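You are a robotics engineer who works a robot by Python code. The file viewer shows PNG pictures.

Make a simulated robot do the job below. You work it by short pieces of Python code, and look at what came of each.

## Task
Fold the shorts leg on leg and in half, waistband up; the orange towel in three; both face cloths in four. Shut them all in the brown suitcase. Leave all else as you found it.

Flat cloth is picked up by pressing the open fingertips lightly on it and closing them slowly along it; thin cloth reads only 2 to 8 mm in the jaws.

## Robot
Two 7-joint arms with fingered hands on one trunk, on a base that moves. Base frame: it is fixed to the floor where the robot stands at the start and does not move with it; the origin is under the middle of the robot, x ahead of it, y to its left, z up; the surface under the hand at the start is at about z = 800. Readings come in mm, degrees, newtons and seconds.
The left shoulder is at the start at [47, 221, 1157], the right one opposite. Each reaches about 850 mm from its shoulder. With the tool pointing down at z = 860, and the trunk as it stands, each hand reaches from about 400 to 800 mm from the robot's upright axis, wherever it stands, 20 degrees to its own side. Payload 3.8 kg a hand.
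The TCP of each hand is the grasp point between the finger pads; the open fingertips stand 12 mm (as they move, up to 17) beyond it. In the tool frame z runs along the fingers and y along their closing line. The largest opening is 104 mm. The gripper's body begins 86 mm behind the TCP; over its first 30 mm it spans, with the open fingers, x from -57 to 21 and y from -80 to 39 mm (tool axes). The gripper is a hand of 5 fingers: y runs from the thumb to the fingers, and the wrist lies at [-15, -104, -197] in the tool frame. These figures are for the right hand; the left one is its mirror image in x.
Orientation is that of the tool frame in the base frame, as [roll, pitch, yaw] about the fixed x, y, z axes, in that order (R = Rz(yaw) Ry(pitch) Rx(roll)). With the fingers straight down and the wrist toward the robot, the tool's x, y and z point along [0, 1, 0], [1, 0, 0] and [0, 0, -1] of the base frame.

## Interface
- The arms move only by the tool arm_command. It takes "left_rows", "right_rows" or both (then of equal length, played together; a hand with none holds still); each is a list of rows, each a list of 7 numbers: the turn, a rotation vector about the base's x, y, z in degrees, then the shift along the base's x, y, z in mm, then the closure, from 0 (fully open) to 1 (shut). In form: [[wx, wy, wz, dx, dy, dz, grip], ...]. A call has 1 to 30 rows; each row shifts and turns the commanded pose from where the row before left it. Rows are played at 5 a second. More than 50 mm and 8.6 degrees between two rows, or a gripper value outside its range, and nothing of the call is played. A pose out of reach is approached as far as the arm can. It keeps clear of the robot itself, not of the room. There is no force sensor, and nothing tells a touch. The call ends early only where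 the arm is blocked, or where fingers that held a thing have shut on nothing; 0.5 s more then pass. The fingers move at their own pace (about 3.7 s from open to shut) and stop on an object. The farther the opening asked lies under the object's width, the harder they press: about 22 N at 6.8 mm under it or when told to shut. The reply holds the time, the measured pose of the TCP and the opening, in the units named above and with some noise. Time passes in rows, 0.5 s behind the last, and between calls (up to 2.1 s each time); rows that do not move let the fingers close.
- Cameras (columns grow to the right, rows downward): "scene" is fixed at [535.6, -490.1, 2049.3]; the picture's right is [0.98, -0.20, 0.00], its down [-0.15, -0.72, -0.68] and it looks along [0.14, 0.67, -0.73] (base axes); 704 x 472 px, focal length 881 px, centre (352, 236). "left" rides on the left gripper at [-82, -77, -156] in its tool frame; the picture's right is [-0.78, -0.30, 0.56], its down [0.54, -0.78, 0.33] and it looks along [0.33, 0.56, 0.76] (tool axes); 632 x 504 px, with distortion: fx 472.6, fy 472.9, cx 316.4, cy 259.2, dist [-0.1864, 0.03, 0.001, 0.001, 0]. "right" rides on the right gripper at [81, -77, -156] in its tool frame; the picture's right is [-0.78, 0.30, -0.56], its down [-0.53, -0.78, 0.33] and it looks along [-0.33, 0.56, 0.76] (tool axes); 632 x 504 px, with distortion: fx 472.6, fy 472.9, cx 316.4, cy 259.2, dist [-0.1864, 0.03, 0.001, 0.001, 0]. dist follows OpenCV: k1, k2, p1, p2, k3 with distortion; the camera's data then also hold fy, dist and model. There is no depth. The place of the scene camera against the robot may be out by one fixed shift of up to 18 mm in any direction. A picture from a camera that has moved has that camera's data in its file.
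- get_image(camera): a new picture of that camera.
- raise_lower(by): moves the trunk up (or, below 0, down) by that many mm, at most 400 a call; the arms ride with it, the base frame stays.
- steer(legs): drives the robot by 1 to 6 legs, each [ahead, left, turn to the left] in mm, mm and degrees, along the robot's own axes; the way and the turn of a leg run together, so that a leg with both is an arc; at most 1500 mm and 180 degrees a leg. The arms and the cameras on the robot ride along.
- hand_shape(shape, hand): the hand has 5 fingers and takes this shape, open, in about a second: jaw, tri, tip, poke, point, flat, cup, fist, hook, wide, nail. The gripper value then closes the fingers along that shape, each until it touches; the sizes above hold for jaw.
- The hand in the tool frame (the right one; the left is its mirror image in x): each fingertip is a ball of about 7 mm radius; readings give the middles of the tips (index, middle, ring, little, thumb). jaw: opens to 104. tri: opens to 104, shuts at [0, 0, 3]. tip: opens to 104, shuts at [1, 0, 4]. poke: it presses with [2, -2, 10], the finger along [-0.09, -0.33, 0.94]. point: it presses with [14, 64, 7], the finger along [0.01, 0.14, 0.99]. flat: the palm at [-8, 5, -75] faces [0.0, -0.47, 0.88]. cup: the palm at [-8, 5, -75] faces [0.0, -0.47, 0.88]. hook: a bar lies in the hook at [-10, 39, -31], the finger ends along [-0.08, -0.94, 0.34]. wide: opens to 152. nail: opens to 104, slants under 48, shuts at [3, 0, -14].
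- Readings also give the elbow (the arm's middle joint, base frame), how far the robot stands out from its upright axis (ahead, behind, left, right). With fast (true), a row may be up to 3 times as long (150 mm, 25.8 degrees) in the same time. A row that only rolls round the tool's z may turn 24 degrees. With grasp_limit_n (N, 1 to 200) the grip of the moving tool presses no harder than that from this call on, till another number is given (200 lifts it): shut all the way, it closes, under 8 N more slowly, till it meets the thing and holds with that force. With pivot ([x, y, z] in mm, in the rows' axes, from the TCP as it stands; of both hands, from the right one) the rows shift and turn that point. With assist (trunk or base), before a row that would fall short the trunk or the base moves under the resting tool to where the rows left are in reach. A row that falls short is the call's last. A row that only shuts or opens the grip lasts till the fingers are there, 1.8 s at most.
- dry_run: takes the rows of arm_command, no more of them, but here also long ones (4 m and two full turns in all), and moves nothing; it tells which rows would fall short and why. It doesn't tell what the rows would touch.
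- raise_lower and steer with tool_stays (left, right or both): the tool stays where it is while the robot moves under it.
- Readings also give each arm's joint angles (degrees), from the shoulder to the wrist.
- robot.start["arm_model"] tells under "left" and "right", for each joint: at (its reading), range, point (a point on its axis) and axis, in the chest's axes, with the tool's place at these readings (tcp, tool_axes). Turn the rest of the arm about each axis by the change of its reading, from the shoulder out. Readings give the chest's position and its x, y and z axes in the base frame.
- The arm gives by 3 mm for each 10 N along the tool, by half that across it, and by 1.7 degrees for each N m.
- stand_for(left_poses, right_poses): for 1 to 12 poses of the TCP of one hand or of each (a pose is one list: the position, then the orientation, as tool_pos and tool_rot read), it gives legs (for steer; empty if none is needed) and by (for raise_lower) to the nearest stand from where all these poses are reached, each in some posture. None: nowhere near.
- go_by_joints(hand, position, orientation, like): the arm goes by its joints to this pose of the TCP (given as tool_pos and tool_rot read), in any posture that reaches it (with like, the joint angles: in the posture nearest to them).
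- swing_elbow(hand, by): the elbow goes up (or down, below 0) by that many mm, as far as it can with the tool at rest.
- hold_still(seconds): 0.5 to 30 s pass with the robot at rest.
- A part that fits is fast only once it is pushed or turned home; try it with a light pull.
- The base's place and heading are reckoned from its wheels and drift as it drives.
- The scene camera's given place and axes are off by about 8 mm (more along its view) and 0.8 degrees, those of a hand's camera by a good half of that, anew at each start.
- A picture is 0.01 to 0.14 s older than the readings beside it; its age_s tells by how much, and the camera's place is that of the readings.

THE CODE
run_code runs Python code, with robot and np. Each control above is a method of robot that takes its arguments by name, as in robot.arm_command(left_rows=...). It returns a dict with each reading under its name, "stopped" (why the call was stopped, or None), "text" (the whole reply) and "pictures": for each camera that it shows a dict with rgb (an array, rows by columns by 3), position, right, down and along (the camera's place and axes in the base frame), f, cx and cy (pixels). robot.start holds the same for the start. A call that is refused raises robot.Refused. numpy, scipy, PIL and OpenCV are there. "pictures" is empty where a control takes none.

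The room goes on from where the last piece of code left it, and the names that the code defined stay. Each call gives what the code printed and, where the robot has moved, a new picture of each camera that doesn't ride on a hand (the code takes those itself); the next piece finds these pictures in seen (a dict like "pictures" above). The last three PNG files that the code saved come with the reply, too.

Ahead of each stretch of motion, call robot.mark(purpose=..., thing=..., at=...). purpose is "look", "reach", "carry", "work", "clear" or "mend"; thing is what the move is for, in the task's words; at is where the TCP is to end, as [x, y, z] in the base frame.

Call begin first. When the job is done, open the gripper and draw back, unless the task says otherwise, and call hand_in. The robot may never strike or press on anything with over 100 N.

Request:
begin()

```text
The code runs in /workdir/runs/start0.
time: 0.0
left_tool_pos: [446.1, 394.6, 1227.6]
left_tool_rot: [-179.8, 0.3, 90.2]
left_grip_width: 103.7
left_shape: jaw
left_fingertips: [[-6.3, 58.0, 2.8], [10.5, 59.3, 3.7], [27.5, 60.2, 0.2], [43.0, 57.2, -18.2], [0.0, -58.7, 1.9]]
left_joint angles: [119.5, 78.6, -67.2, 100.8, 88.8, -98.8, 21.9]
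left_elbow: [122.0, 501.8, 1199.1]
right_tool_pos: [608.8, -69.3, 1229.7]
right_tool_rot: [179.6, -0.2, 90.2]
right_grip_width: 103.7
right_shape: jaw
right_fingertips: [[5.8, 58.1, 2.5], [-11.0, 59.6, 3.8], [-28.5, 59.2, -0.2], [-44.0, 57.3, -19.6], [0.5, -58.9, 2.6]]
right_joint angles: [114.5, 19.4, -67.3, 68.4, -113.5, 96.5, -136.2]
right_elbow: [316.1, -292.0, 1251.0]
trunk travel left (down, up): [-234.0, 222.0]
robot x, y, heading: [0.2, 2.7, -0.0]
stands out: [690.0, 320.0, 570.0, 370.0]
chest position: [8.1, 0.2, 1161.8]
chest axes: [[0.9914, 0.0, -0.1306], [0.0, 1.0, -0.0001], [0.1306, 0.0001, 0.9914]]
at 0 s; pictures: scene
```

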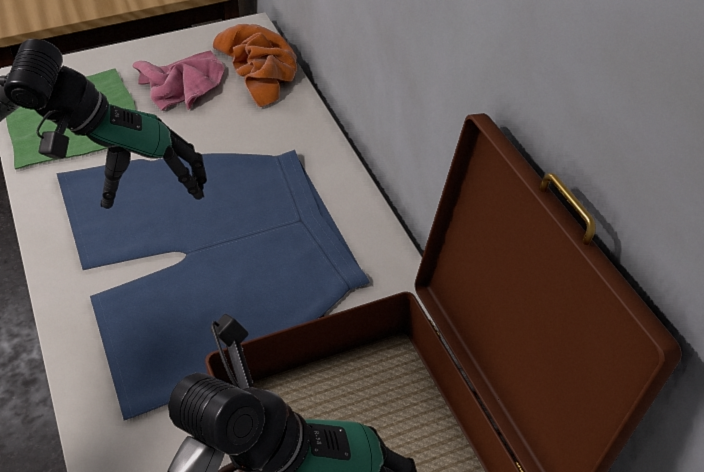

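```python
import numpy as np, cv2, json
from PIL import Image
print(robot.start.keys())
print(robot.start['text'])
print(robot.start['arm_model'])
P={}
for c in ['scene','left','right']:
    r=robot.get_image(camera=c)
    P[c]=r['pictures'][c]
    print(c,{k:v for k,v in P[c].items() if k!='rgb'})
Image.fromarray(P['scene']['rgb']).resize((1408,944),Image.LANCZOS).save('s.png')
Image.fromarray(P['left']['rgb']).resize((1264,1008),Image.LANCZOS).save('l.png')
Image.fromarray(P['right']['rgb']).resize((1264,1008),Image.LANCZOS).save('r.png')
```

```text
dict_keys(['stopped', 'text', 'time', 'left_tool_pos', 'left_tool_rot', 'left_grip_width', 'left_shape', 'left_fingertips', 'left_joint angles', 'left_elbow', 'right_tool_pos', 'right_tool_rot', 'right_grip_width', 'right_shape', 'right_fingertips', 'right_joint angles', 'right_elbow', 'trunk travel left (down, up)', 'robot x, y, heading', 'stands out', 'chest position', 'chest axes', 'pictures', 'arm_model'])
time: 0.0
left_tool_pos: [446.1, 394.6, 1227.6]
left_tool_rot: [-179.8, 0.3, 90.2]
left_grip_width: 103.7
left_shape: jaw
left_fingertips: [[-6.3, 58.0, 2.8], [10.5, 59.3, 3.7], [27.5, 60.2, 0.2], [43.0, 57.2, -18.2], [0.0, -58.7, 1.9]]
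left_joint angles: [119.5, 78.6, -67.2, 100.8, 88.8, -98.8, 21.9]
left_elbow: [122.0, 501.8, 1199.1]
right_tool_pos: [608.8, -69.3, 1229.7]
right_tool_rot: [179.6, -0.2, 90.2]
right_grip_width: 103.7
right_shape: jaw
right_fingertips: [[5.8, 58.1, 2.5], [-11.0, 59.6, 3.8], [-28.5, 59.2, -0.2], [-44.0, 57.3, -19.6], [0.5, -58.9, 2.6]]
right_joint angles: [114.5, 19.4, -67.3, 68.4, -113.5, 96.5, -136.2]
right_elbow: [316.1, -292.0, 1251.0]
trunk travel left (down, up): [-234.0, 222.0]
robot x, y, heading: [0.2, 2.7, -0.0]
stands out: [690.0, 320.0, 570.0, 370.0]
chest position: [8.1, 0.2, 1161.8]
chest axes: [[0.9914, 0.0, -0.1306], [0.0, 1.0, -0.0001], [0.1306, 0.0001, 0.9914]]
{'left': {'at': [119.52, 78.56, -67.15, 100.84, 88.79, -98.75, 21.92], 'range': [[-66.0, 170.0], [-23.0, 147.0], [-147.0, 147.0], [2.0, 144.0], [-164.0, 164.0], [-115.0, 115.0], [-172.0, 172.0]], 'point': [[39.7, 152.0, 0.2], [39.7, 221.0, 0.2], [54.8, 306.9, 8.8], [107.7, 501.8, 52.0], [173.8, 491.1, 138.0], [296.8, 409.9, 305.4], [335.2, 409.8, 266.0]], 'axis': [[0.0, -1.0, -0.0001], [-0.493, -0.0001, 0.8701], [-0.1726, -0.9801, -0.0979], [0.7854, -0.077, -0.6142], [-0.5514, 0.3639, -0.7507], [-0.2647, -0.9297, -0.2563], [-0.6981, 0.0013, 0.716]], 'slides': [False, False, False, False, False, False, False], 'tcp': [425.4, 394.4, 123.0], 'tool_axes': [[-0.0028, 1.0, -0.0047], [0.992, 0.0034, 0.1266], [0.1266, -0.0043, -0.9919]]}, 'right': {'at': [114.47, 19.38, -67.28, 68.4, -113.49, 96.46, -136.23], 'range': [[-66.0, 170.0], [-23.0, 147.0], [-147.0, 147.0], [2.0, 144.0], [-164.0, 164.0], [-115.0, 115.0], [-172.0, 172.0]], 'point': [[39.7, -152.2, 0.2], [39.7, -221.2, 0.2], [114.9, -250.3, 34.5], [293.9, -292.4, 128.5], [360.9, -238.9, 195.8], [456.0, -85.7, 327.1], [494.8, -85.4, 288.2]], 'axis':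 [[0.0, -1.0, -0.0001], [0.4144, 0.0001, -0.9101], [0.8585, -0.3319, 0.3909], [-0.4989, -0.3644, 0.7863], [0.4262, 0.6868, 0.5887], [-0.4932, 0.722, -0.4852], [0.7056, 0.0057, -0.7086]], 'slides': [False, False, False, False, False, False, False], 'tcp': [586.4, -69.5, 146.1], 'tool_axes': [[-0.0041, 1.0, 0.004], [0.9906, 0.0035, 0.137], [0.137, 0.0045, -0.9906]]}}
scene {'position': array([ 535.6, -490.1, 2049.3]), 'right': array([ 0.9789, -0.2043,  0.    ]), 'down': array([-0.1496, -0.7168, -0.6811]), 'along': array([ 0.1392,  0.6667, -0.7322]), 'f': 880.8, 'cx': 352.0, 'cy': 236.0, 'age_s': 0.063}
left {'position': array([ 369.7,  313.3, 1384.8]), 'right': array([-0.2952, -0.7802, -0.5516]), 'down': array([-0.7809,  0.5296, -0.3313]), 'along': array([ 0.5506,  0.3329, -0.7656]), 'f': 472.6, 'cx': 316.4, 'cy': 259.2, 'fy': 472.9, 'dist': array([-0.1864,  0.03  ,  0.001 ,  0.001 ,  0.    ]), 'model': 'radial', 'age_s': 0.039}
right {'position': array([ 529.8,   11.6, 1384.8]), 'right': array([ 0.2968, -0.7768,  0.5554]), 'down': array([-0.7724, -0.5373, -0.3387]), 'along': array([ 0.5615, -0.3285, -0.7595]), 'f': 472.6, 'cx': 316.4, 'cy': 259.2, 'fy': 472.9, 'dist': array([-0.1864,  0.03  ,  0.001 ,  0.001 ,  0.    ]), 'model': 'radial', 'age_s': 0.029}
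at 0 s; pictures: s.png, l.png, r.png
```

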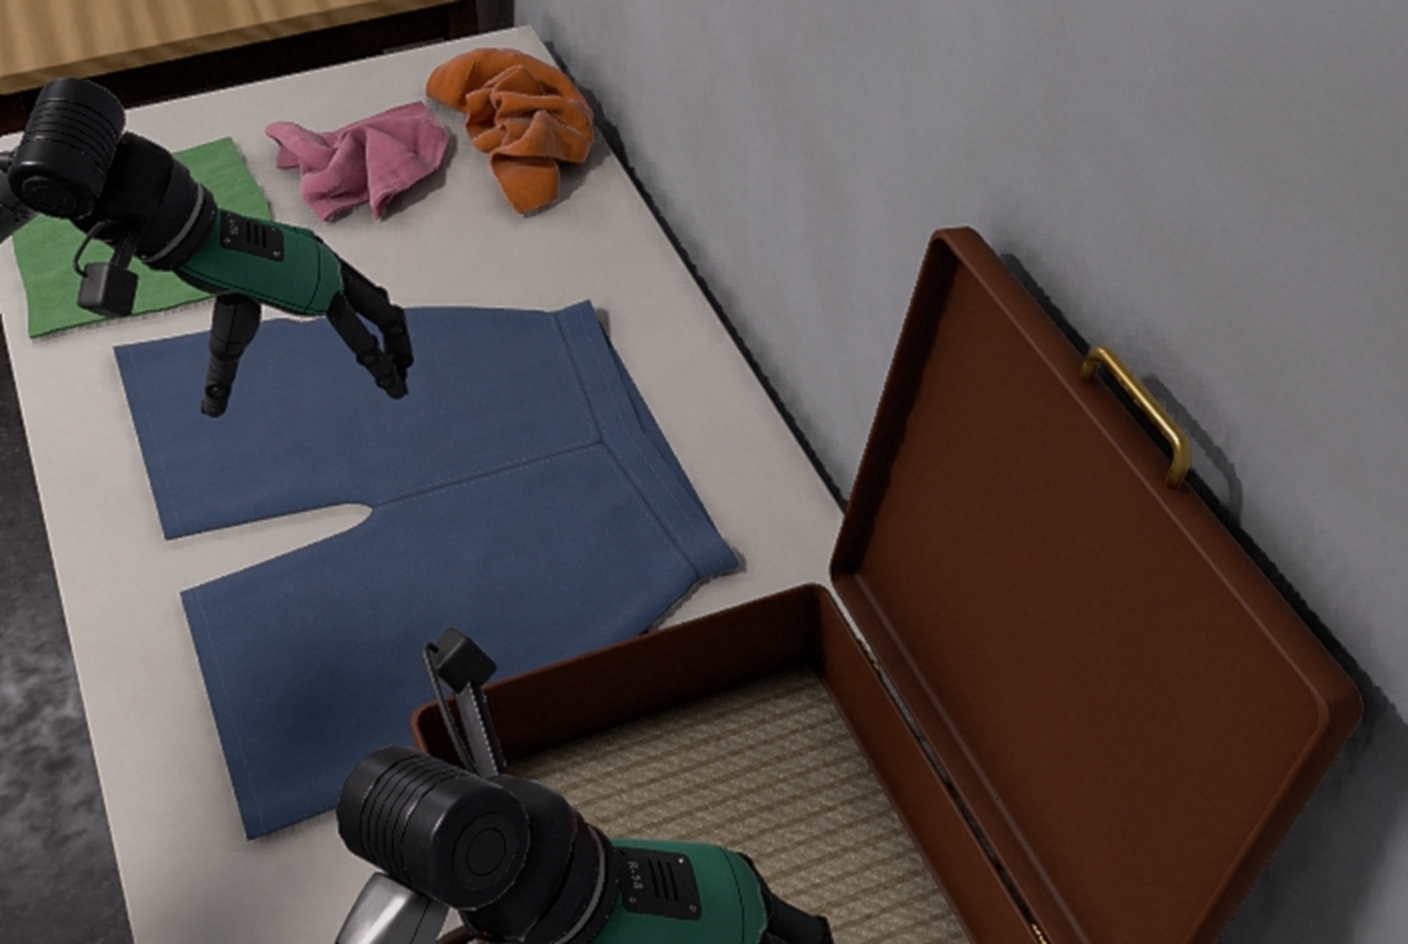

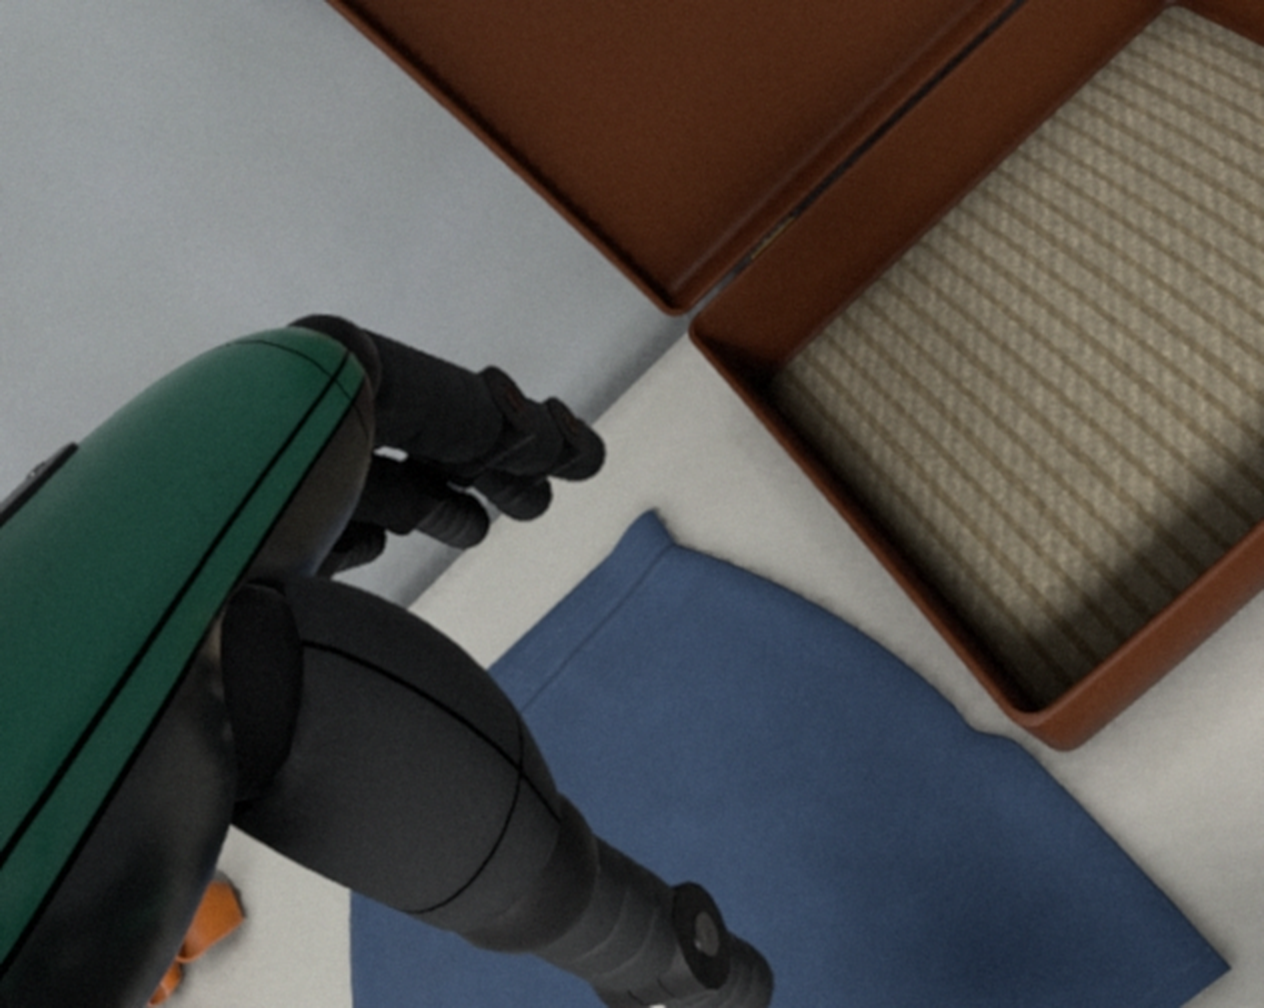

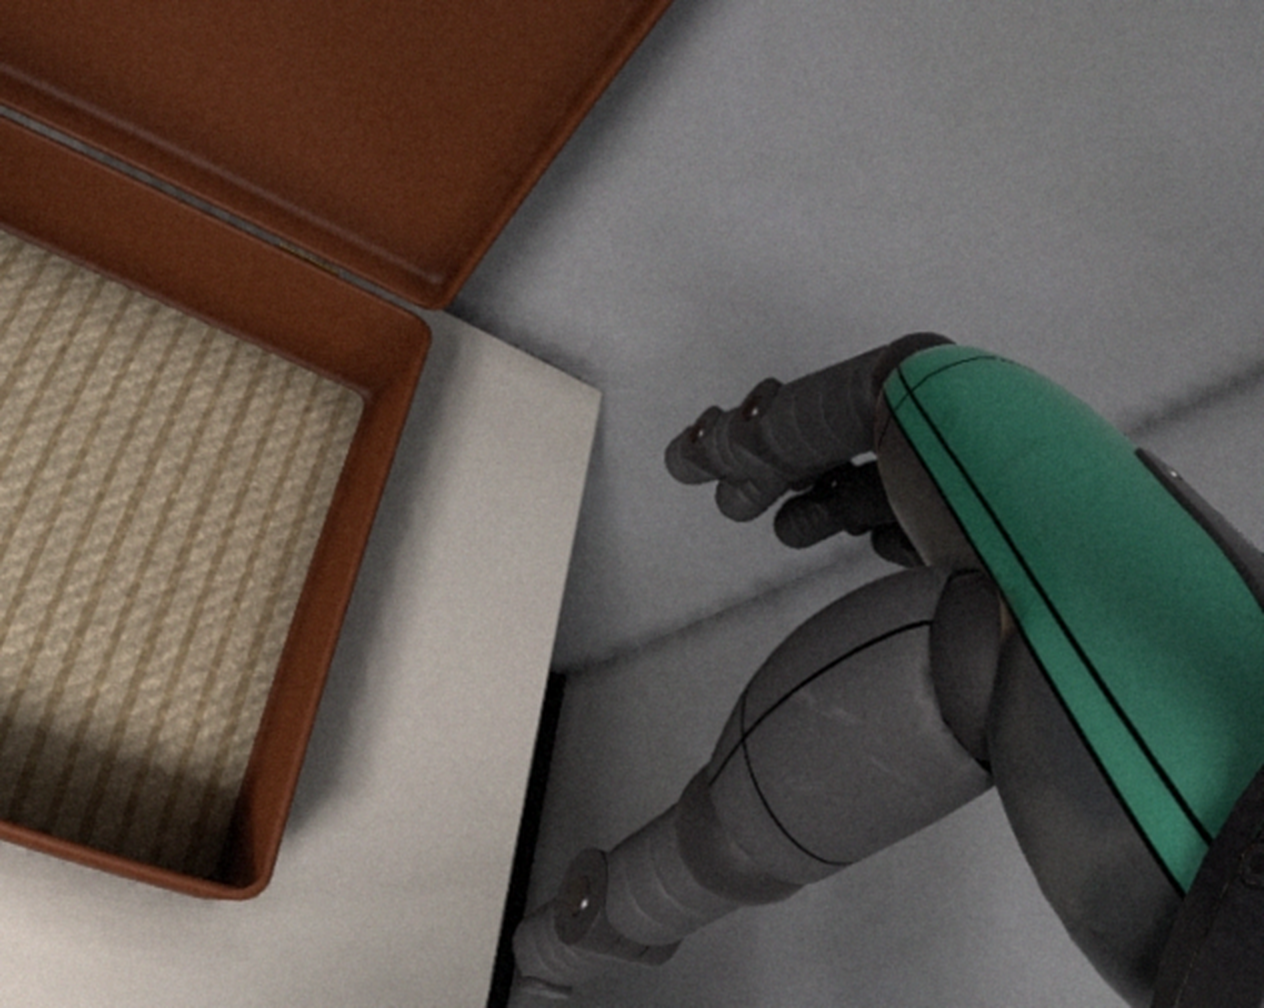

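```python
from scipy.spatial.transform import Rotation as Rot
def proj(p,X):
    X=np.asarray(X,float); d=X-p['position']
    x=d@p['right']; y=d@p['down']; z=d@p['along']
    x=x/z; y=y/z
    if 'dist' in p:
        k1,k2,p1,p2,k3=p['dist']; r2=x*x+y*y
        bad=r2>1.6
        s=1+k1*r2+k2*r2*r2+k3*r2**3
        x,y=x*s+2*p1*x*y+p2*(r2+2*x*x), y*s+p1*(r2+2*y*y)+2*p2*x*y
        x=np.where(bad,1e3,x)
    u=p['f']*x+p['cx']; v=p.get('fy',p['f'])*y+p['cy']
    u=np.where(z>0,u,-1e4)
    return np.stack([u,v],-1)
def ray(p,u,v):
    if 'dist' in p:
        K=np.array([[p['f'],0,p['cx']],[0,p['fy'],p['cy']],[0,0,1]])
        xy=cv2.undistortPointsIter(np.array([[[u,v]]],float),K,np.array(p['dist']),None,None,(3,50,1e-9))[0,0]
    else: xy=[(u-p['cx'])/p['f'],(v-p['cy'])/p['f']]
    d=p['right']*xy[0]+p['down']*xy[1]+p['along']
    return d/np.linalg.norm(d)
def bp(p,u,v,z=800):
    d=ray(p,u,v); t=(z-p['position'][2])/d[2]
    return p['position']+t*d
def tri(obs):
    A=np.zeros((3,3));b=np.zeros(3)
    for p,u,v in obs:
        d=ray(p,u,v);M=np.eye(3)-np.outer(d,d);A+=M;b+=M@p['position']
    X=np.linalg.solve(A,b)
    return X,[np.round(proj(p,X)-[u,v],1) for p,u,v in obs]
def ortho(p,x0=200,x1=1100,y0=-500,y1=1400,z=800,s=0.75,grid=100,name=None,gain=1.0):
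    # picture: up = +x, left = +y
    W=int((y1-y0)*s);H=int((x1-x0)*s)
    jj,ii=np.meshgrid(np.arange(W),np.arange(H))
    X=np.stack([x1-ii/s,y1-jj/s,np.full(ii.shape,z,float)],-1)
    uv=proj(p,X).astype(np.float32)
    im=cv2.remap(p['rgb'],uv[...,0],uv[...,1],cv2.INTER_CUBIC)
    im=np.clip(im.astype(float)*gain,0,255).astype(np.uint8).copy()
    if grid:
        ov=im.copy()
        for x in range(int(np.ceil(x0/grid)*grid),int(x1)+1,grid):
            i=int(round((x1-x)*s));cv2.line(ov,(0,i),(W,i),(255,255,0),1)
        for y in range(int(np.ceil(y0/grid)*grid),int(y1)+1,grid):
            j=int(round((y1-y)*s));cv2.line(ov,(j,0),(j,H),(255,255,0),1)
        im=cv2.addWeighted(ov,0.3,im,0.7,0)
        for x in range(int(np.ceil(x0/grid)*grid),int(x1)+1,grid):
            i=int(round((x1-x)*s));cv2.putText(im,str(x),(2,i-2),0,0.45,(255,255,0),1)
        for y in range(int(np.ceil(y0/grid)*grid),int(y1)+1,grid):
            j=int(round((y1-y)*s));cv2.putText(im,str(y),(j+2,12),0,0.45,(255,255,0),1)
    if name: Image.fromarray(im).save(name)
    return im
P0=dict(P)
ortho(P['scene'],name='o1.png',gain=1.3)
ortho(P['left'],name='o2.png',gain=1.3)
ortho(P['right'],name='o3.png',gain=1.3)
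```

```text
at 0 s; pictures: o1.png, o2.png, o3.png
```

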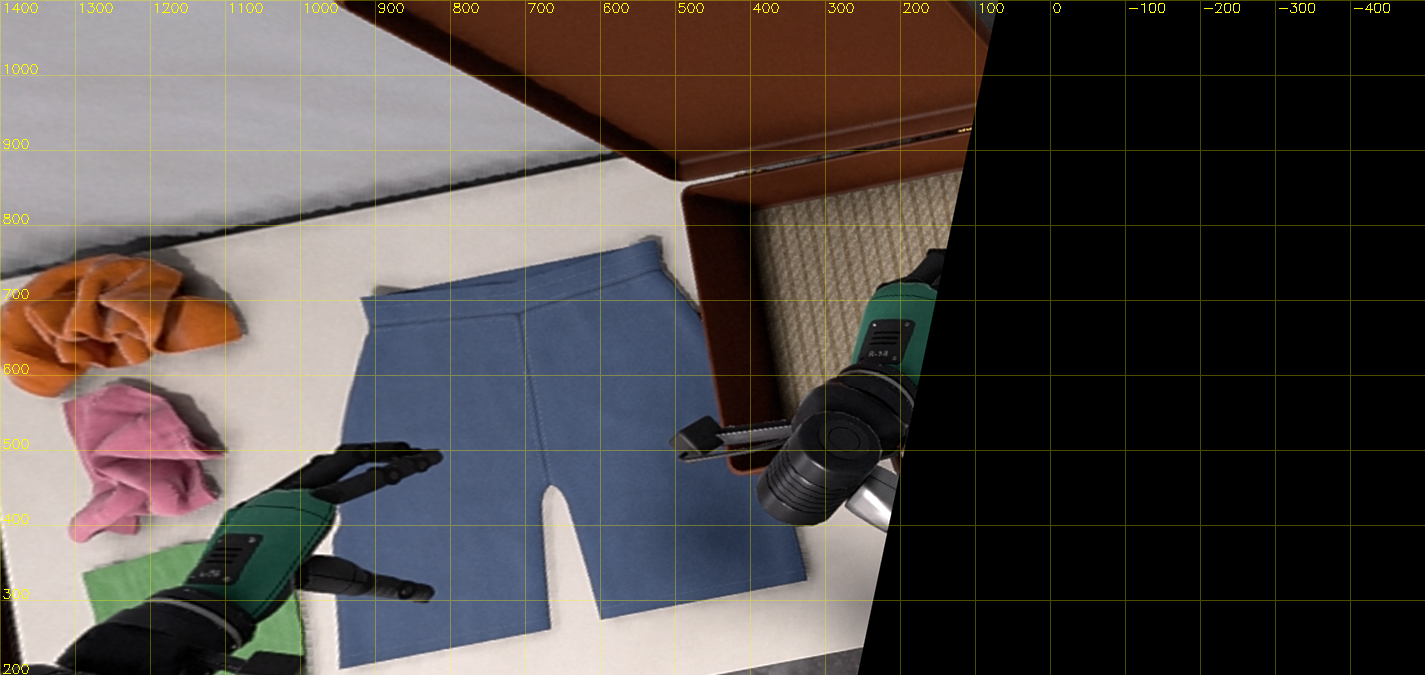

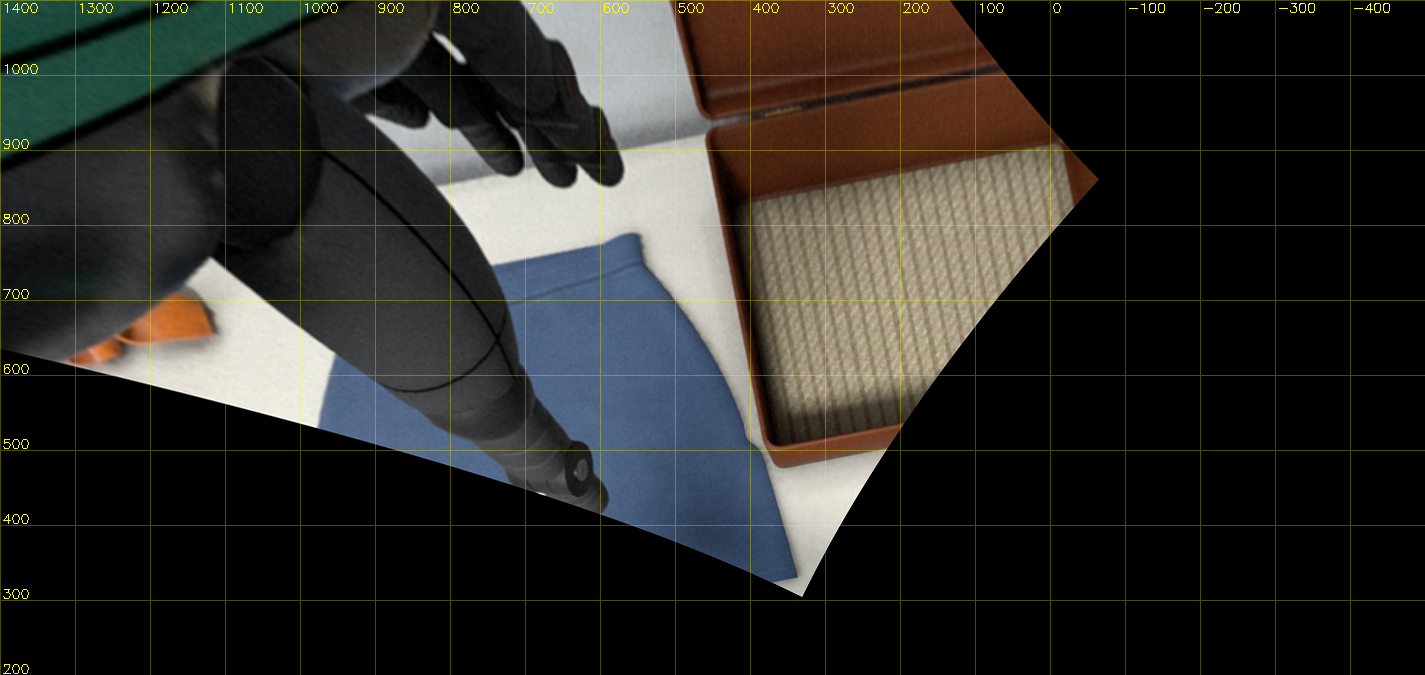

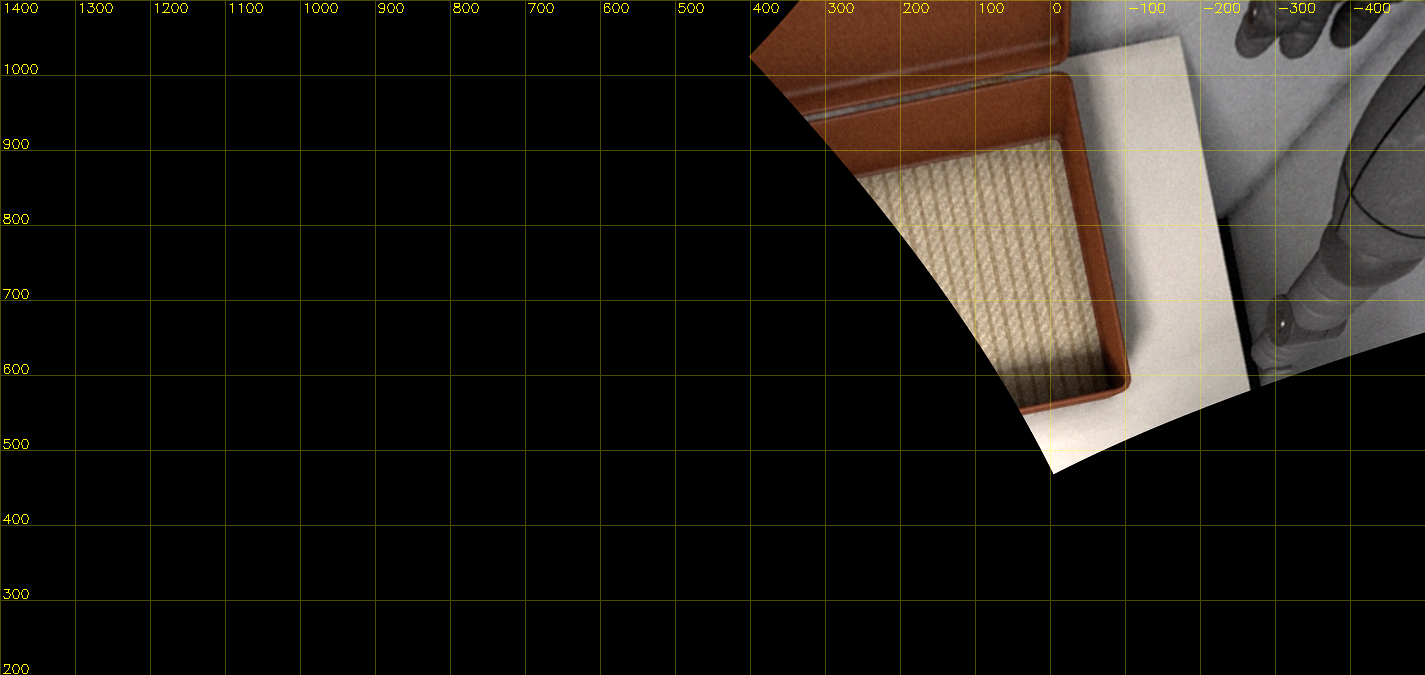

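```python
S,L,Rr=P0['scene'],P0['left'],P0['right']
def crop(p,u0,v0,u1,v1,k=4,name=None,gain=1.0,step=20):
    im=cv2.resize(p['rgb'][v0:v1,u0:u1],None,fx=k,fy=k,interpolation=cv2.INTER_CUBIC)
    im=np.clip(im.astype(float)*gain,0,255).astype(np.uint8)
    if step:
      for u in range(int(np.ceil(u0/step)*step),u1,step):
        j=int((u-u0+0.5)*k);cv2.line(im,(j,0),(j,8),(255,255,0),1);cv2.putText(im,str(u),(j-12,20),0,0.4,(255,255,0),1)
      for v in range(int(np.ceil(v0/step)*step),v1,step):
        i=int((v-v0+0.5)*k);cv2.line(im,(0,i),(8,i),(255,255,0),1);cv2.putText(im,str(v),(10,i+4),0,0.4,(255,255,0),1)
    if name: Image.fromarray(im).save(name)
    return im
# correspondences (2x pictures)
h=lambda a,b:(a/2-0.25,b/2-0.25)
print('hem R corner',tri([(S,*h(247,838)),(L,*h(1231,968))]))
print('waist R corner',tri([(S,*h(739,568)),(L,*h(654,509))]))
print('towel tip',tri([(S,*h(521,214)),(L,*h(243,915))]))
print('case inner floor far right',tri([(Rr,*h(364,398)),(L,*h(1176,6))]))
print('case rim far left',tri([(S,*h(826,586)),(L,*h(690,328))]))
print('case rim near left',tri([(S,*h(412,714)),(L,*h(1030,727))]))
print('lid low left',tri([(S,*h(832,574)),(L,*h(676,314))]))
for n,(p,a,b) in dict(tabFR=(Rr,601,393),tabR=(Rr,490,1005),tabBack1=(Rr,442,311),tabBackL=(L,410,607),tabBackL2=(L,688,333),sFL=(S,530,26),sB=(S,843,512),sF1=(S,133,943),sF2=(S,3,315),sL=(S,0,137)).items():
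    print(n,bp(p,*h(a,b)).round())
crop(S,100,0,330,130,k=6,name='c1.png',gain=1.3)
```

```text
hem R corner (array([326.86357042, 337.29453072, 784.16206287]), [array([ 1.8, -0.5]), array([1.6, 2.1])])
waist R corner (array([788.19742449, 545.12805583, 785.93201658]), [array([ 1.8, -4.7]), array([5.6, 1.5])])
towel tip (array([ 650.17655335, 1079.44063699,  812.25209961]), [array([-1.6, -4.8]), array([ 5.6, -1.9])])
case inner floor far right (array([907.50600685, -11.56337702, 802.90925886]), [array([-0.6,  2.9]), array([-2.3, -1.4])])
case rim far left (array([836.60226603, 429.64054319, 882.73288683]), [array([ 1.5, -4.1]), array([5. , 1.3])])
case rim near left (array([477.61325793, 363.63416037, 882.72128693]), [array([ 2.4, -1.7]), array([3.6, 2.8])])
lid low left (array([841.22745851, 430.15167724, 897.81720399]), [array([ 1.6, -4.4]), array([5.3, 1.3])])
tabFR [1052. -172.  800.]
tabR [ 583. -269.  800.]
tabBack1 [1023.  -24.  800.]
tabBackL [851. 814. 800.]
tabBackL2 [919. 459. 800.]
sFL [ 715. 1449.  800.]
sB [891. 570. 800.]
sF1 [237. 250. 800.]
sF2 [  94. 1021.  800.]
sL [  72. 1345.  800.]
at 0 s; pictures: c1.png
```

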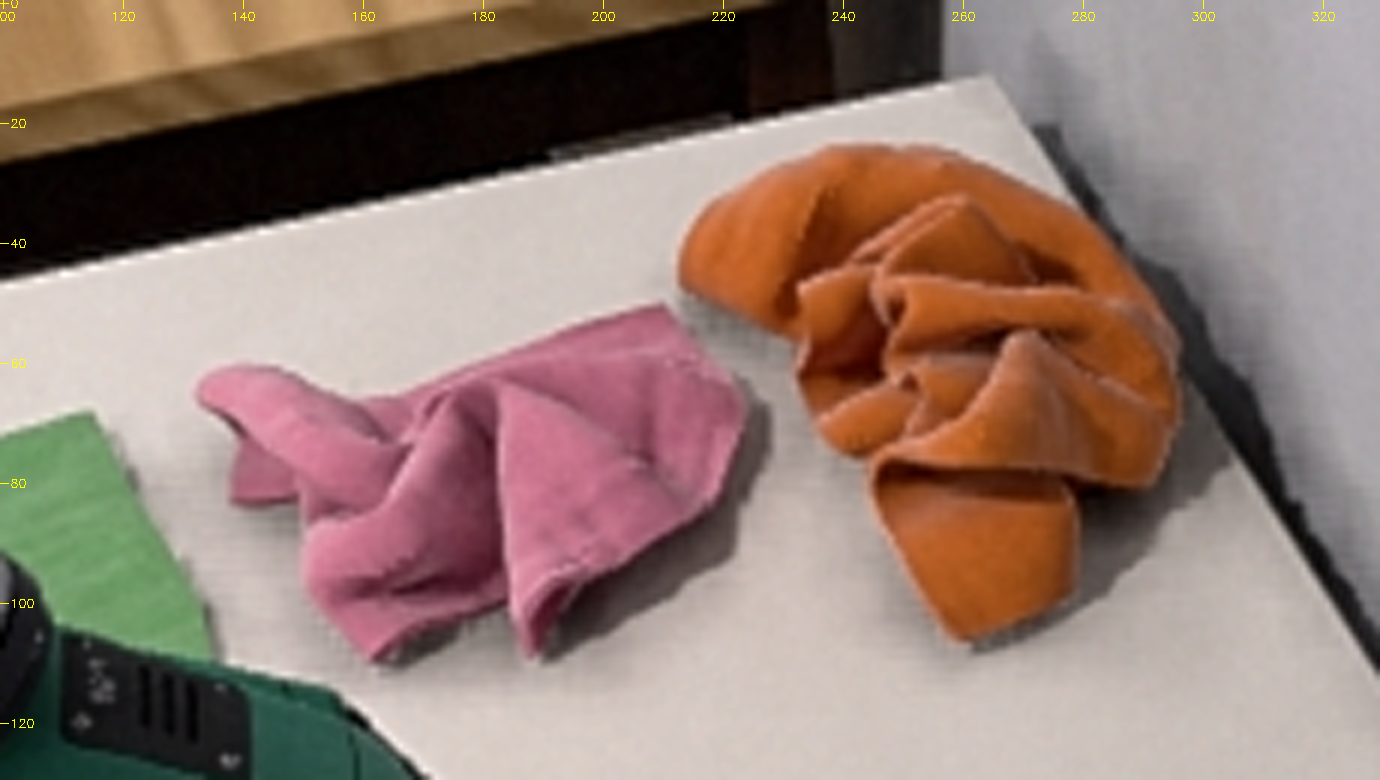

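```python
from scipy.optimize import least_squares
AM=robot.start['arm_model']
st=robot.start
def Rrpy(r): return Rot.from_euler('xyz',r,degrees=True).as_matrix()
def rpy(R): return Rot.from_matrix(R).as_euler('xyz',degrees=True)
def Rz(a): return Rot.from_euler('z',a,degrees=True).as_matrix()
def rv(v): return Rot.from_rotvec(np.radians(v)).as_matrix()
def fk(side,q):
    m=AM[side];R=np.eye(3);t=np.zeros(3);pts=[]
    for i in range(7):
        a=np.array(m['axis'][i]);a=a/np.linalg.norm(a);p=np.array(m['point'][i])
        pts.append(R@p+t)
        th=np.radians(q[i]-m['at'][i]);K=np.array([[0,-a[2],a[1]],[a[2],0,-a[0]],[-a[1],a[0],0]])
        Ri=np.eye(3)+np.sin(th)*K+(1-np.cos(th))*K@K
        t=t+R@(p-Ri@p);R=R@Ri
    return R@np.array(m['tcp'])+t,R@np.array(m['tool_axes']).T,np.array(pts)
TA=11.3
RT=Rz(TA)
def T2B(p): return RT@np.asarray(p,float)
def B2T(p): return RT.T@np.asarray(p,float)
R0=np.array([[0,1,0],[1,0,0],[0,0,-1.]]).T
print(rpy(R0))
for n,(a,b) in dict(hemR=(247,838),hemRi=(181,593),crotch=(373,509),hemLi=(166,540),hemL=(115,347),waistL=(590,301),waistL2=(555,313),waistM=(604,441),waistR=(739,568),hipL=(400,307),g1=(30,337),g2=(230,137),g3=(272,222),g4=(12,235),F1=(133,943),F2=(3,315),B1=(843,512),B2=(530,26),Ledge=(0,137)).items():
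    print(n,B2T(bp(S,*h(a,b))).round())
import inspect
for tgt in [[800,221,810],[850,221,810],[900,221,810],[950,221,810],[1000,221,810]]:
    d=np.array(tgt)-st['left_tool_pos']
    r=robot.dry_run(left_rows=[[0,0,0,*d,0]])
    print(tgt,r['text'])
print(r.keys())
```

```text
[180.   0.  90.]
hemR [384. 256. 800.]
hemRi [388. 532. 800.]
crotch [577. 563. 800.]
hemLi [388. 602. 800.]
hemL [392. 887. 800.]
waistL [871. 761. 800.]
waistL2 [830. 757. 800.]
waistM [811. 561. 800.]
waistR [867. 360. 800.]
hipL [682. 831. 800.]
g1 [313. 937. 800.]
g2 [ 583. 1199.  800.]
g3 [ 591. 1024.  800.]
g4 [ 320. 1115.  800.]
F1 [282. 199. 800.]
F2 [292. 983. 800.]
B1 [986. 385. 800.]
B2 [ 985. 1281.  800.]
Ledge [ 334. 1305.  800.]
[800, 221, 810] left hand would fall short: row 1 (row 1: the arm is stretched; short by 58.0 mm and 0.0 degrees; the last pose is in reach with the trunk moved by -200.0 mm; with assist the robot looks for a place from which the rows are in reach)
left fingertips at the last pose, as now bent (base frame): [[858.0, 215.0, 807.0], [859.0, 232.0, 806.0], [860.0, 249.0, 810.0], [857.0, 264.0, 829.0], [741.0, 221.0, 809.0]]
[850, 221, 810] left hand would fall short: row 1 (row 1: the arm is stretched; short by 121.0 mm and 0.0 degrees; the last pose is in reach with the trunk moved by -200.0 mm; with assist the robot looks for a place from which the rows are in reach)
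left fingertips at the last pose, as now bent (base frame): [[908.0, 215.0, 807.0], [909.0, 232.0, 806.0], [910.0, 249.0, 810.0], [907.0, 264.0, 829.0], [791.0, 221.0, 809.0]]
[900, 221, 810] left hand would fall short: row 1 (row 1: the arm is stretched; short by 183.0 mm and 0.0 degrees; no clear posture reaches the last pose from here; it does with the base 200.0 mm ahead and 0.0 to the left; with assist the robot looks for a place from which the rows are in reach)
left fingertips at the last pose, as now bent (base frame): [[958.0, 215.0, 807.0], [959.0, 232.0, 806.0], [960.0, 249.0, 810.0], [957.0, 264.0, 829.0], [841.0, 221.0, 809.0]]
[950, 221, 810] left hand would fall short: row 1 (row 1: the arm is stretched; short by 242.0 mm and 0.0 degrees; no clear posture reaches the last pose from here; it does with the base 200.0 mm ahead and 0.0 to the left and the trunk moved by -150.0; with assist the robot looks for a place from which the rows are in reach)
left fingertips at the last pose, as now bent (base frame): [[1008.0, 215.0, 807.0], [1009.0, 232.0, 806.0], [1010.0, 249.0, 810.0], [1007.0, 264.0, 829.0], [891.0, 221.0, 809.0]]
[1000, 221, 810] left hand would fall short: row 1 (row 1: the arm is stretched; short by 299.0 mm and 0.0 degrees; no clear posture reaches the last pose from here; it does with the base 300.0 mm ahead and 0.0 to the left; with assist the robot looks for a place from which the rows are in reach)
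left fingertips at the last pose, as now bent (base frame): [[1058.0, 215.0, 807.0], [1059.0, 232.0, 806.0], [1060.0, 249.0, 810.0], [1057.0, 264.0, 829.0], [941.0, 221.0, 809.0]]
dict_keys(['stopped', 'text', 'left hand would fall short', 'left fingertips at the last pose, as now bent (base frame)', 'pictures'])
at 0 s; pictures: scene
```

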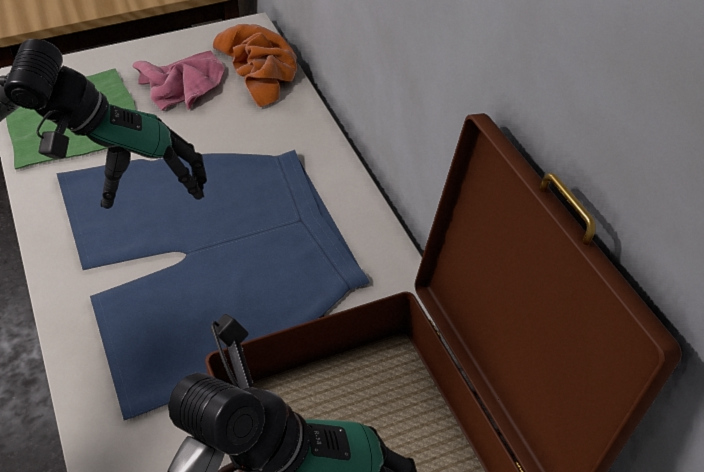

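```python
LOG=[];PICS=[]
def upd(r):
    global st
    if 'left_tool_pos' in r: st=r; LOG.append({k:v for k,v in r.items() if k not in('pictures','text')})
    if r.get('stopped'): print('STOPPED:',r['stopped'])
    return r
def base():
    x,y,hd=st['robot x, y, heading'];p=B2T([x,y,0]);return np.array([p[0],p[1],hd-TA])
def show():
    for s in('left','right'):
        print(s,'T',B2T(st[s+'_tool_pos']).round(1),'rpyT',rpy(RT.T@Rrpy(st[s+'_tool_rot'])).round(1),'w',st[s+'_grip_width'],'elbowT',B2T(st[s+'_elbow']).round(),'q',st[s+'_joint angles'])
    print('base',base().round(1),'chestT',B2T(st['chest position']).round(1),'pitch',round(np.degrees(np.arcsin(-st['chest axes'][0][2])),1),'travel',st['trunk travel left (down, up)'],'out',st['stands out'],'t',st['time'])
def leg_to(u,v,hd=0):
    b=base();d=Rz(b[2]).T@np.array([u-b[0],v-b[1],0]);th=np.radians(hd-b[2])
    if abs(th)>1e-4:
        V=np.array([[np.sin(th)/th,-(1-np.cos(th))/th],[(1-np.cos(th))/th,np.sin(th)/th]]);ab=np.linalg.solve(V,d[:2])
    else: ab=d[:2]
    return [float(ab[0]),float(ab[1]),float(np.degrees(th))]
def snap(cams=('scene','left','right')):
    out={}
    for c in cams:
        r=robot.get_image(camera=c);out[c]=r['pictures'][c]
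    out['st']={k:v for k,v in st.items() if k not in('pictures','text')}
    PICS.append(out);return out
P0['st']={k:v for k,v in robot.start.items() if k not in('pictures','text')};PICS.append(P0)
def save(p,name,k=2,gain=1.2):
    im=cv2.resize(p['rgb'],None,fx=k,fy=k,interpolation=cv2.INTER_CUBIC)
    Image.fromarray(np.clip(im*float(gain),0,255).astype(np.uint8)).save(name)
def mark(purpose,thing,atT): robot.mark(purpose=purpose,thing=thing,at=[float(x) for x in T2B(atT)])
mark('reach','shorts',[850,750,810])
lg=leg_to(0,600,0);print(lg)
r=upd(robot.steer(legs=[lg]));print(r['text']);show()
P=snap();save(P['scene'],'s.png');save(P['left'],'l.png');save(P['right'],'r.png')
```

```text
[-59.6322629227084, 595.382387760783, 11.300000000000002]
time: 4.6
left_tool_pos: [233.6, 1064.6, 1227.4]
left_tool_rot: [-179.7, 0.3, 102.3]
left_grip_width: 103.7
left_shape: jaw
left_fingertips: [[-6.3, 58.0, 2.8], [10.5, 59.3, 3.7], [27.5, 60.2, 0.2], [43.0, 57.2, -18.2], [0.0, -58.7, 1.9]]
left_joint angles: [119.5, 78.6, -67.2, 100.9, 88.8, -98.7, 21.9]
left_elbow: [-105.9, 1101.0, 1199.1]
right_tool_pos: [489.6, 644.8, 1229.9]
right_tool_rot: [179.6, -0.2, 102.3]
right_grip_width: 103.7
right_shape: jaw
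right_fingertips: [[5.8, 58.1, 2.5], [-11.0, 59.6, 3.8], [-28.5, 59.2, -0.2], [-44.0, 57.3, -19.6], [0.5, -58.9, 2.6]]
right_joint angles: [114.5, 19.4, -67.3, 68.3, -113.5, 96.5, -136.3]
right_elbow: [250.0, 364.9, 1250.8]
trunk travel left (down, up): [-234.0, 222.0]
robot x, y, heading: [-118.7, 582.1, 12.0]
stands out: [690.0, 330.0, 570.0, 370.0]
chest position: [-112.6, 587.0, 1161.7]
chest axes: [[0.9695, 0.2075, -0.1305], [-0.2093, 0.9778, -0.0005], [0.1275, 0.0278, 0.9914]]
left T [ 437.7  998.2 1227.4] rpyT [-179.7    0.3   91. ] w 103.7 elbowT [ 112. 1100. 1199.] q [119.5, 78.6, -67.2, 100.9, 88.8, -98.7, 21.9]
right T [ 606.5  536.4 1229.9] rpyT [179.6  -0.2  91. ] w 103.7 elbowT [ 317.  309. 1251.] q [114.5, 19.4, -67.3, 68.3, -113.5, 96.5, -136.3]
base [ -2.3 594.1   0.7] chestT [   4.6  597.7 1161.7] pitch 7.5 travel [-234.0, 222.0] out [690.0, 330.0, 570.0, 370.0] t 4.6
at 5 s; pictures: scene, s.png, l.png, r.png
```

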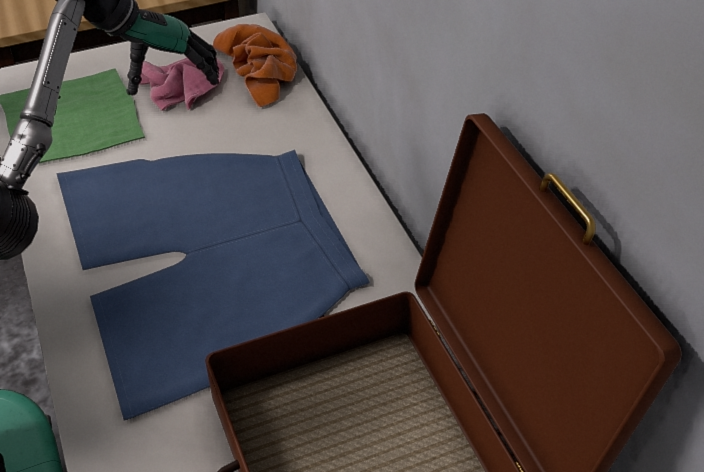

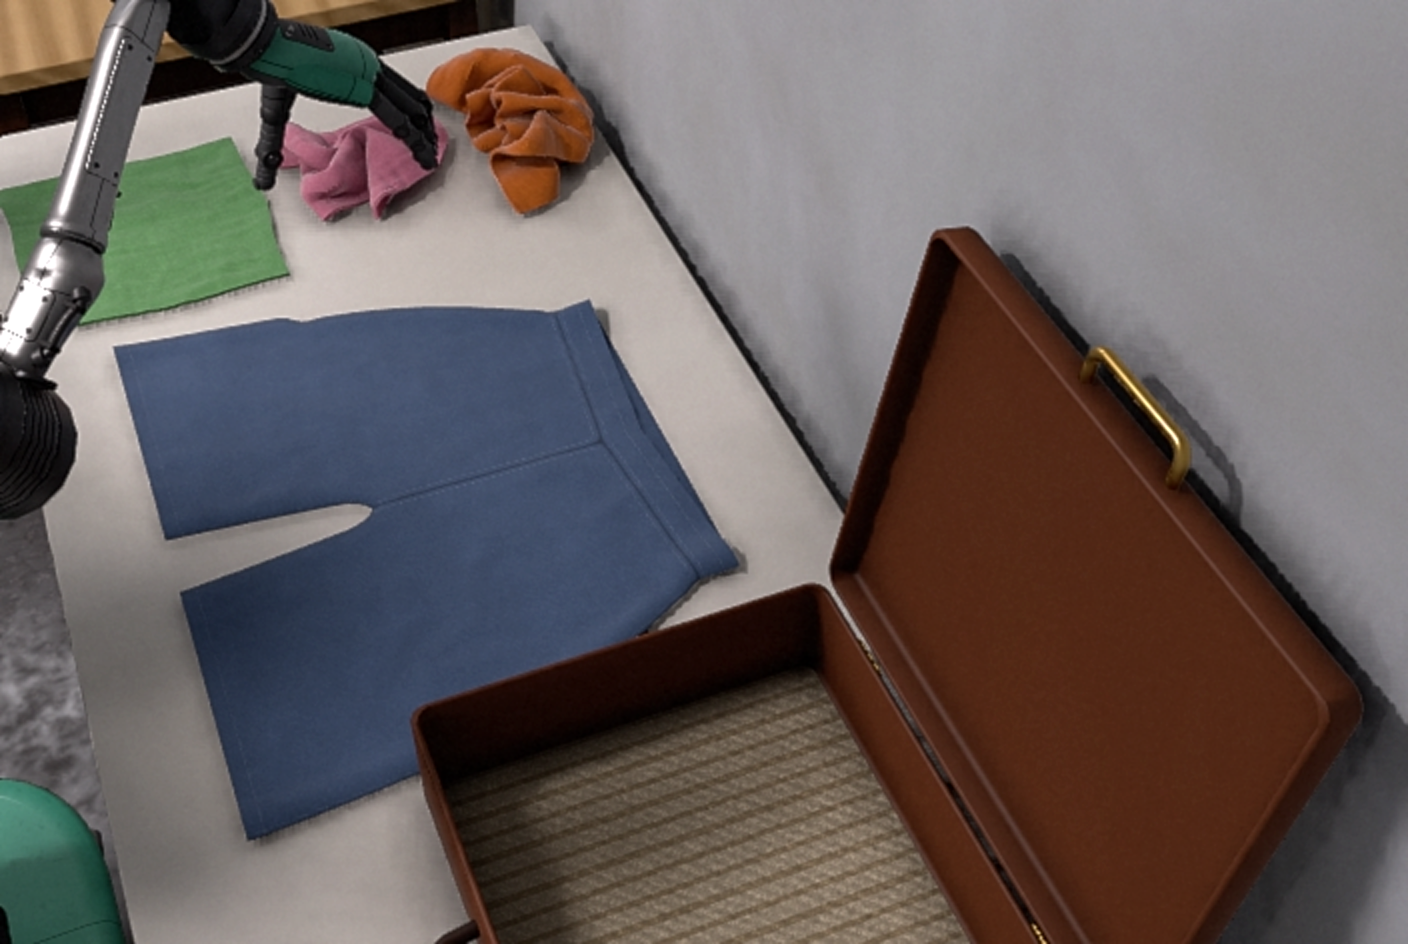

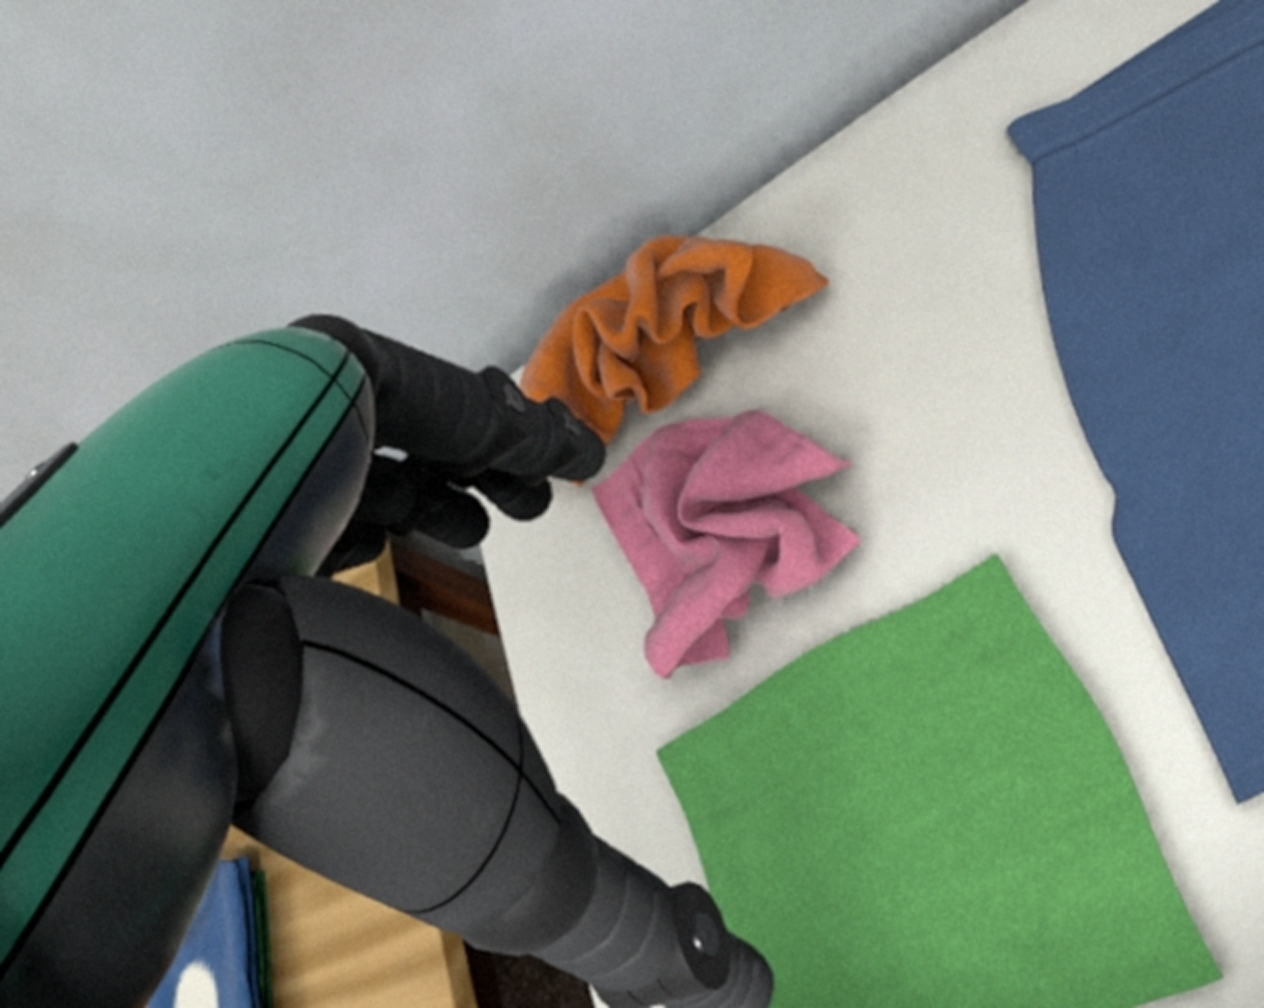

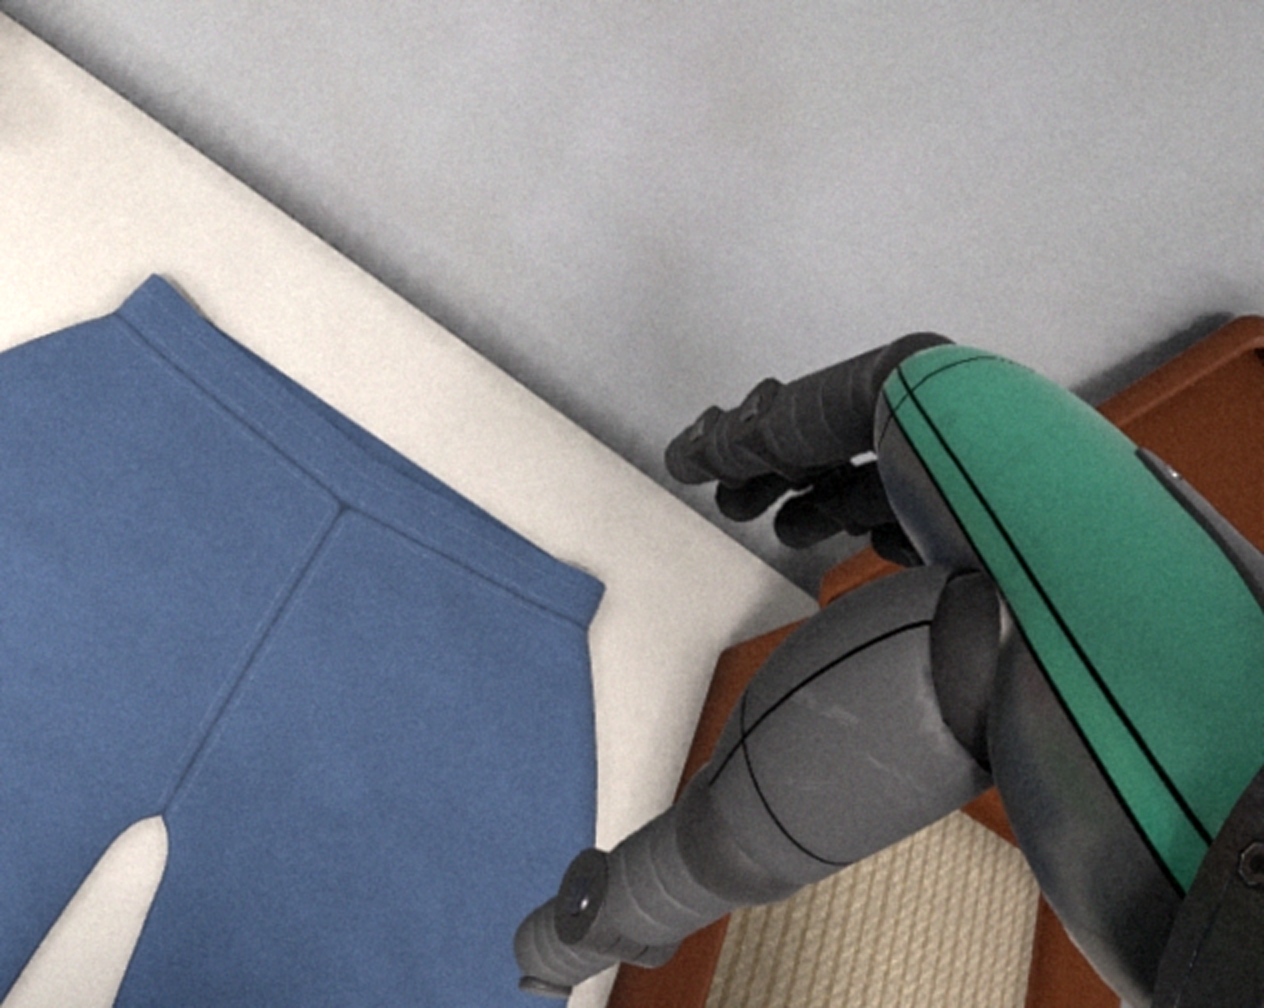

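```python
a=crop(PICS[0]['scene'],80,150,230,220,k=8,gain=2.0,step=10)
b=crop(PICS[1]['scene'],100,40,250,110,k=8,gain=2.0,step=10)
Image.fromarray(np.vstack([a,b])).save('c1.png')
def tips(s,side):
    R=Rrpy(s[side+'_tool_rot']);return np.array(s[side+'_tool_pos'])+np.array(s[side+'_fingertips'])@R.T
for k in(0,1):
    print(proj(PICS[k]['scene'],tips(PICS[k]['st'],'left')).round(1))
for s in('left','right'):
    print(s,(proj(PICS[1][s],tips(PICS[1]['st'],s))*2+0.5).round(1))
    p=PICS[1][s];ss=PICS[1]['st'];R=Rrpy(ss[s+'_tool_rot']);print(R.T@(p['position']-ss[s+'_tool_pos']),R.T@p['right'],R.T@p['down'],R.T@p['along'])
```

```text
[[195.7 188.9]
 [195.6 180.9]
 [194.9 170.6]
 [190.  153.4]
 [107.2 197.7]]
[[ 47.  -48.6]
 [ 46.1 -52.5]
 [ 44.4 -58.6]
 [ 38.6 -71.3]
 [-19.5 -37.4]]
left [[590.1 466.3]
 [538.2 502.1]
 [477.5 531.6]
 [381.7 551. ]
 [741.  982.3]]
[ -81.79432935  -77.73410145 -156.16900191] [-0.77639622 -0.29514287  0.55692579] [ 0.53401507 -0.77735979  0.3324832 ] [0.33470749 0.55550183 0.7610598 ]
right [[682.6 466.5]
 [733.7 502.4]
 [796.1 536.7]
 [896.6 551.7]
 [524.  983.3]]
[  81.84817062  -77.49956471 -155.46007345] [-0.77592925  0.29782641 -0.55614625] [-0.53559206 -0.77665232  0.33131855] [-0.33330445  0.55501504  0.76213445]
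at 5 s; pictures: c1.png
```

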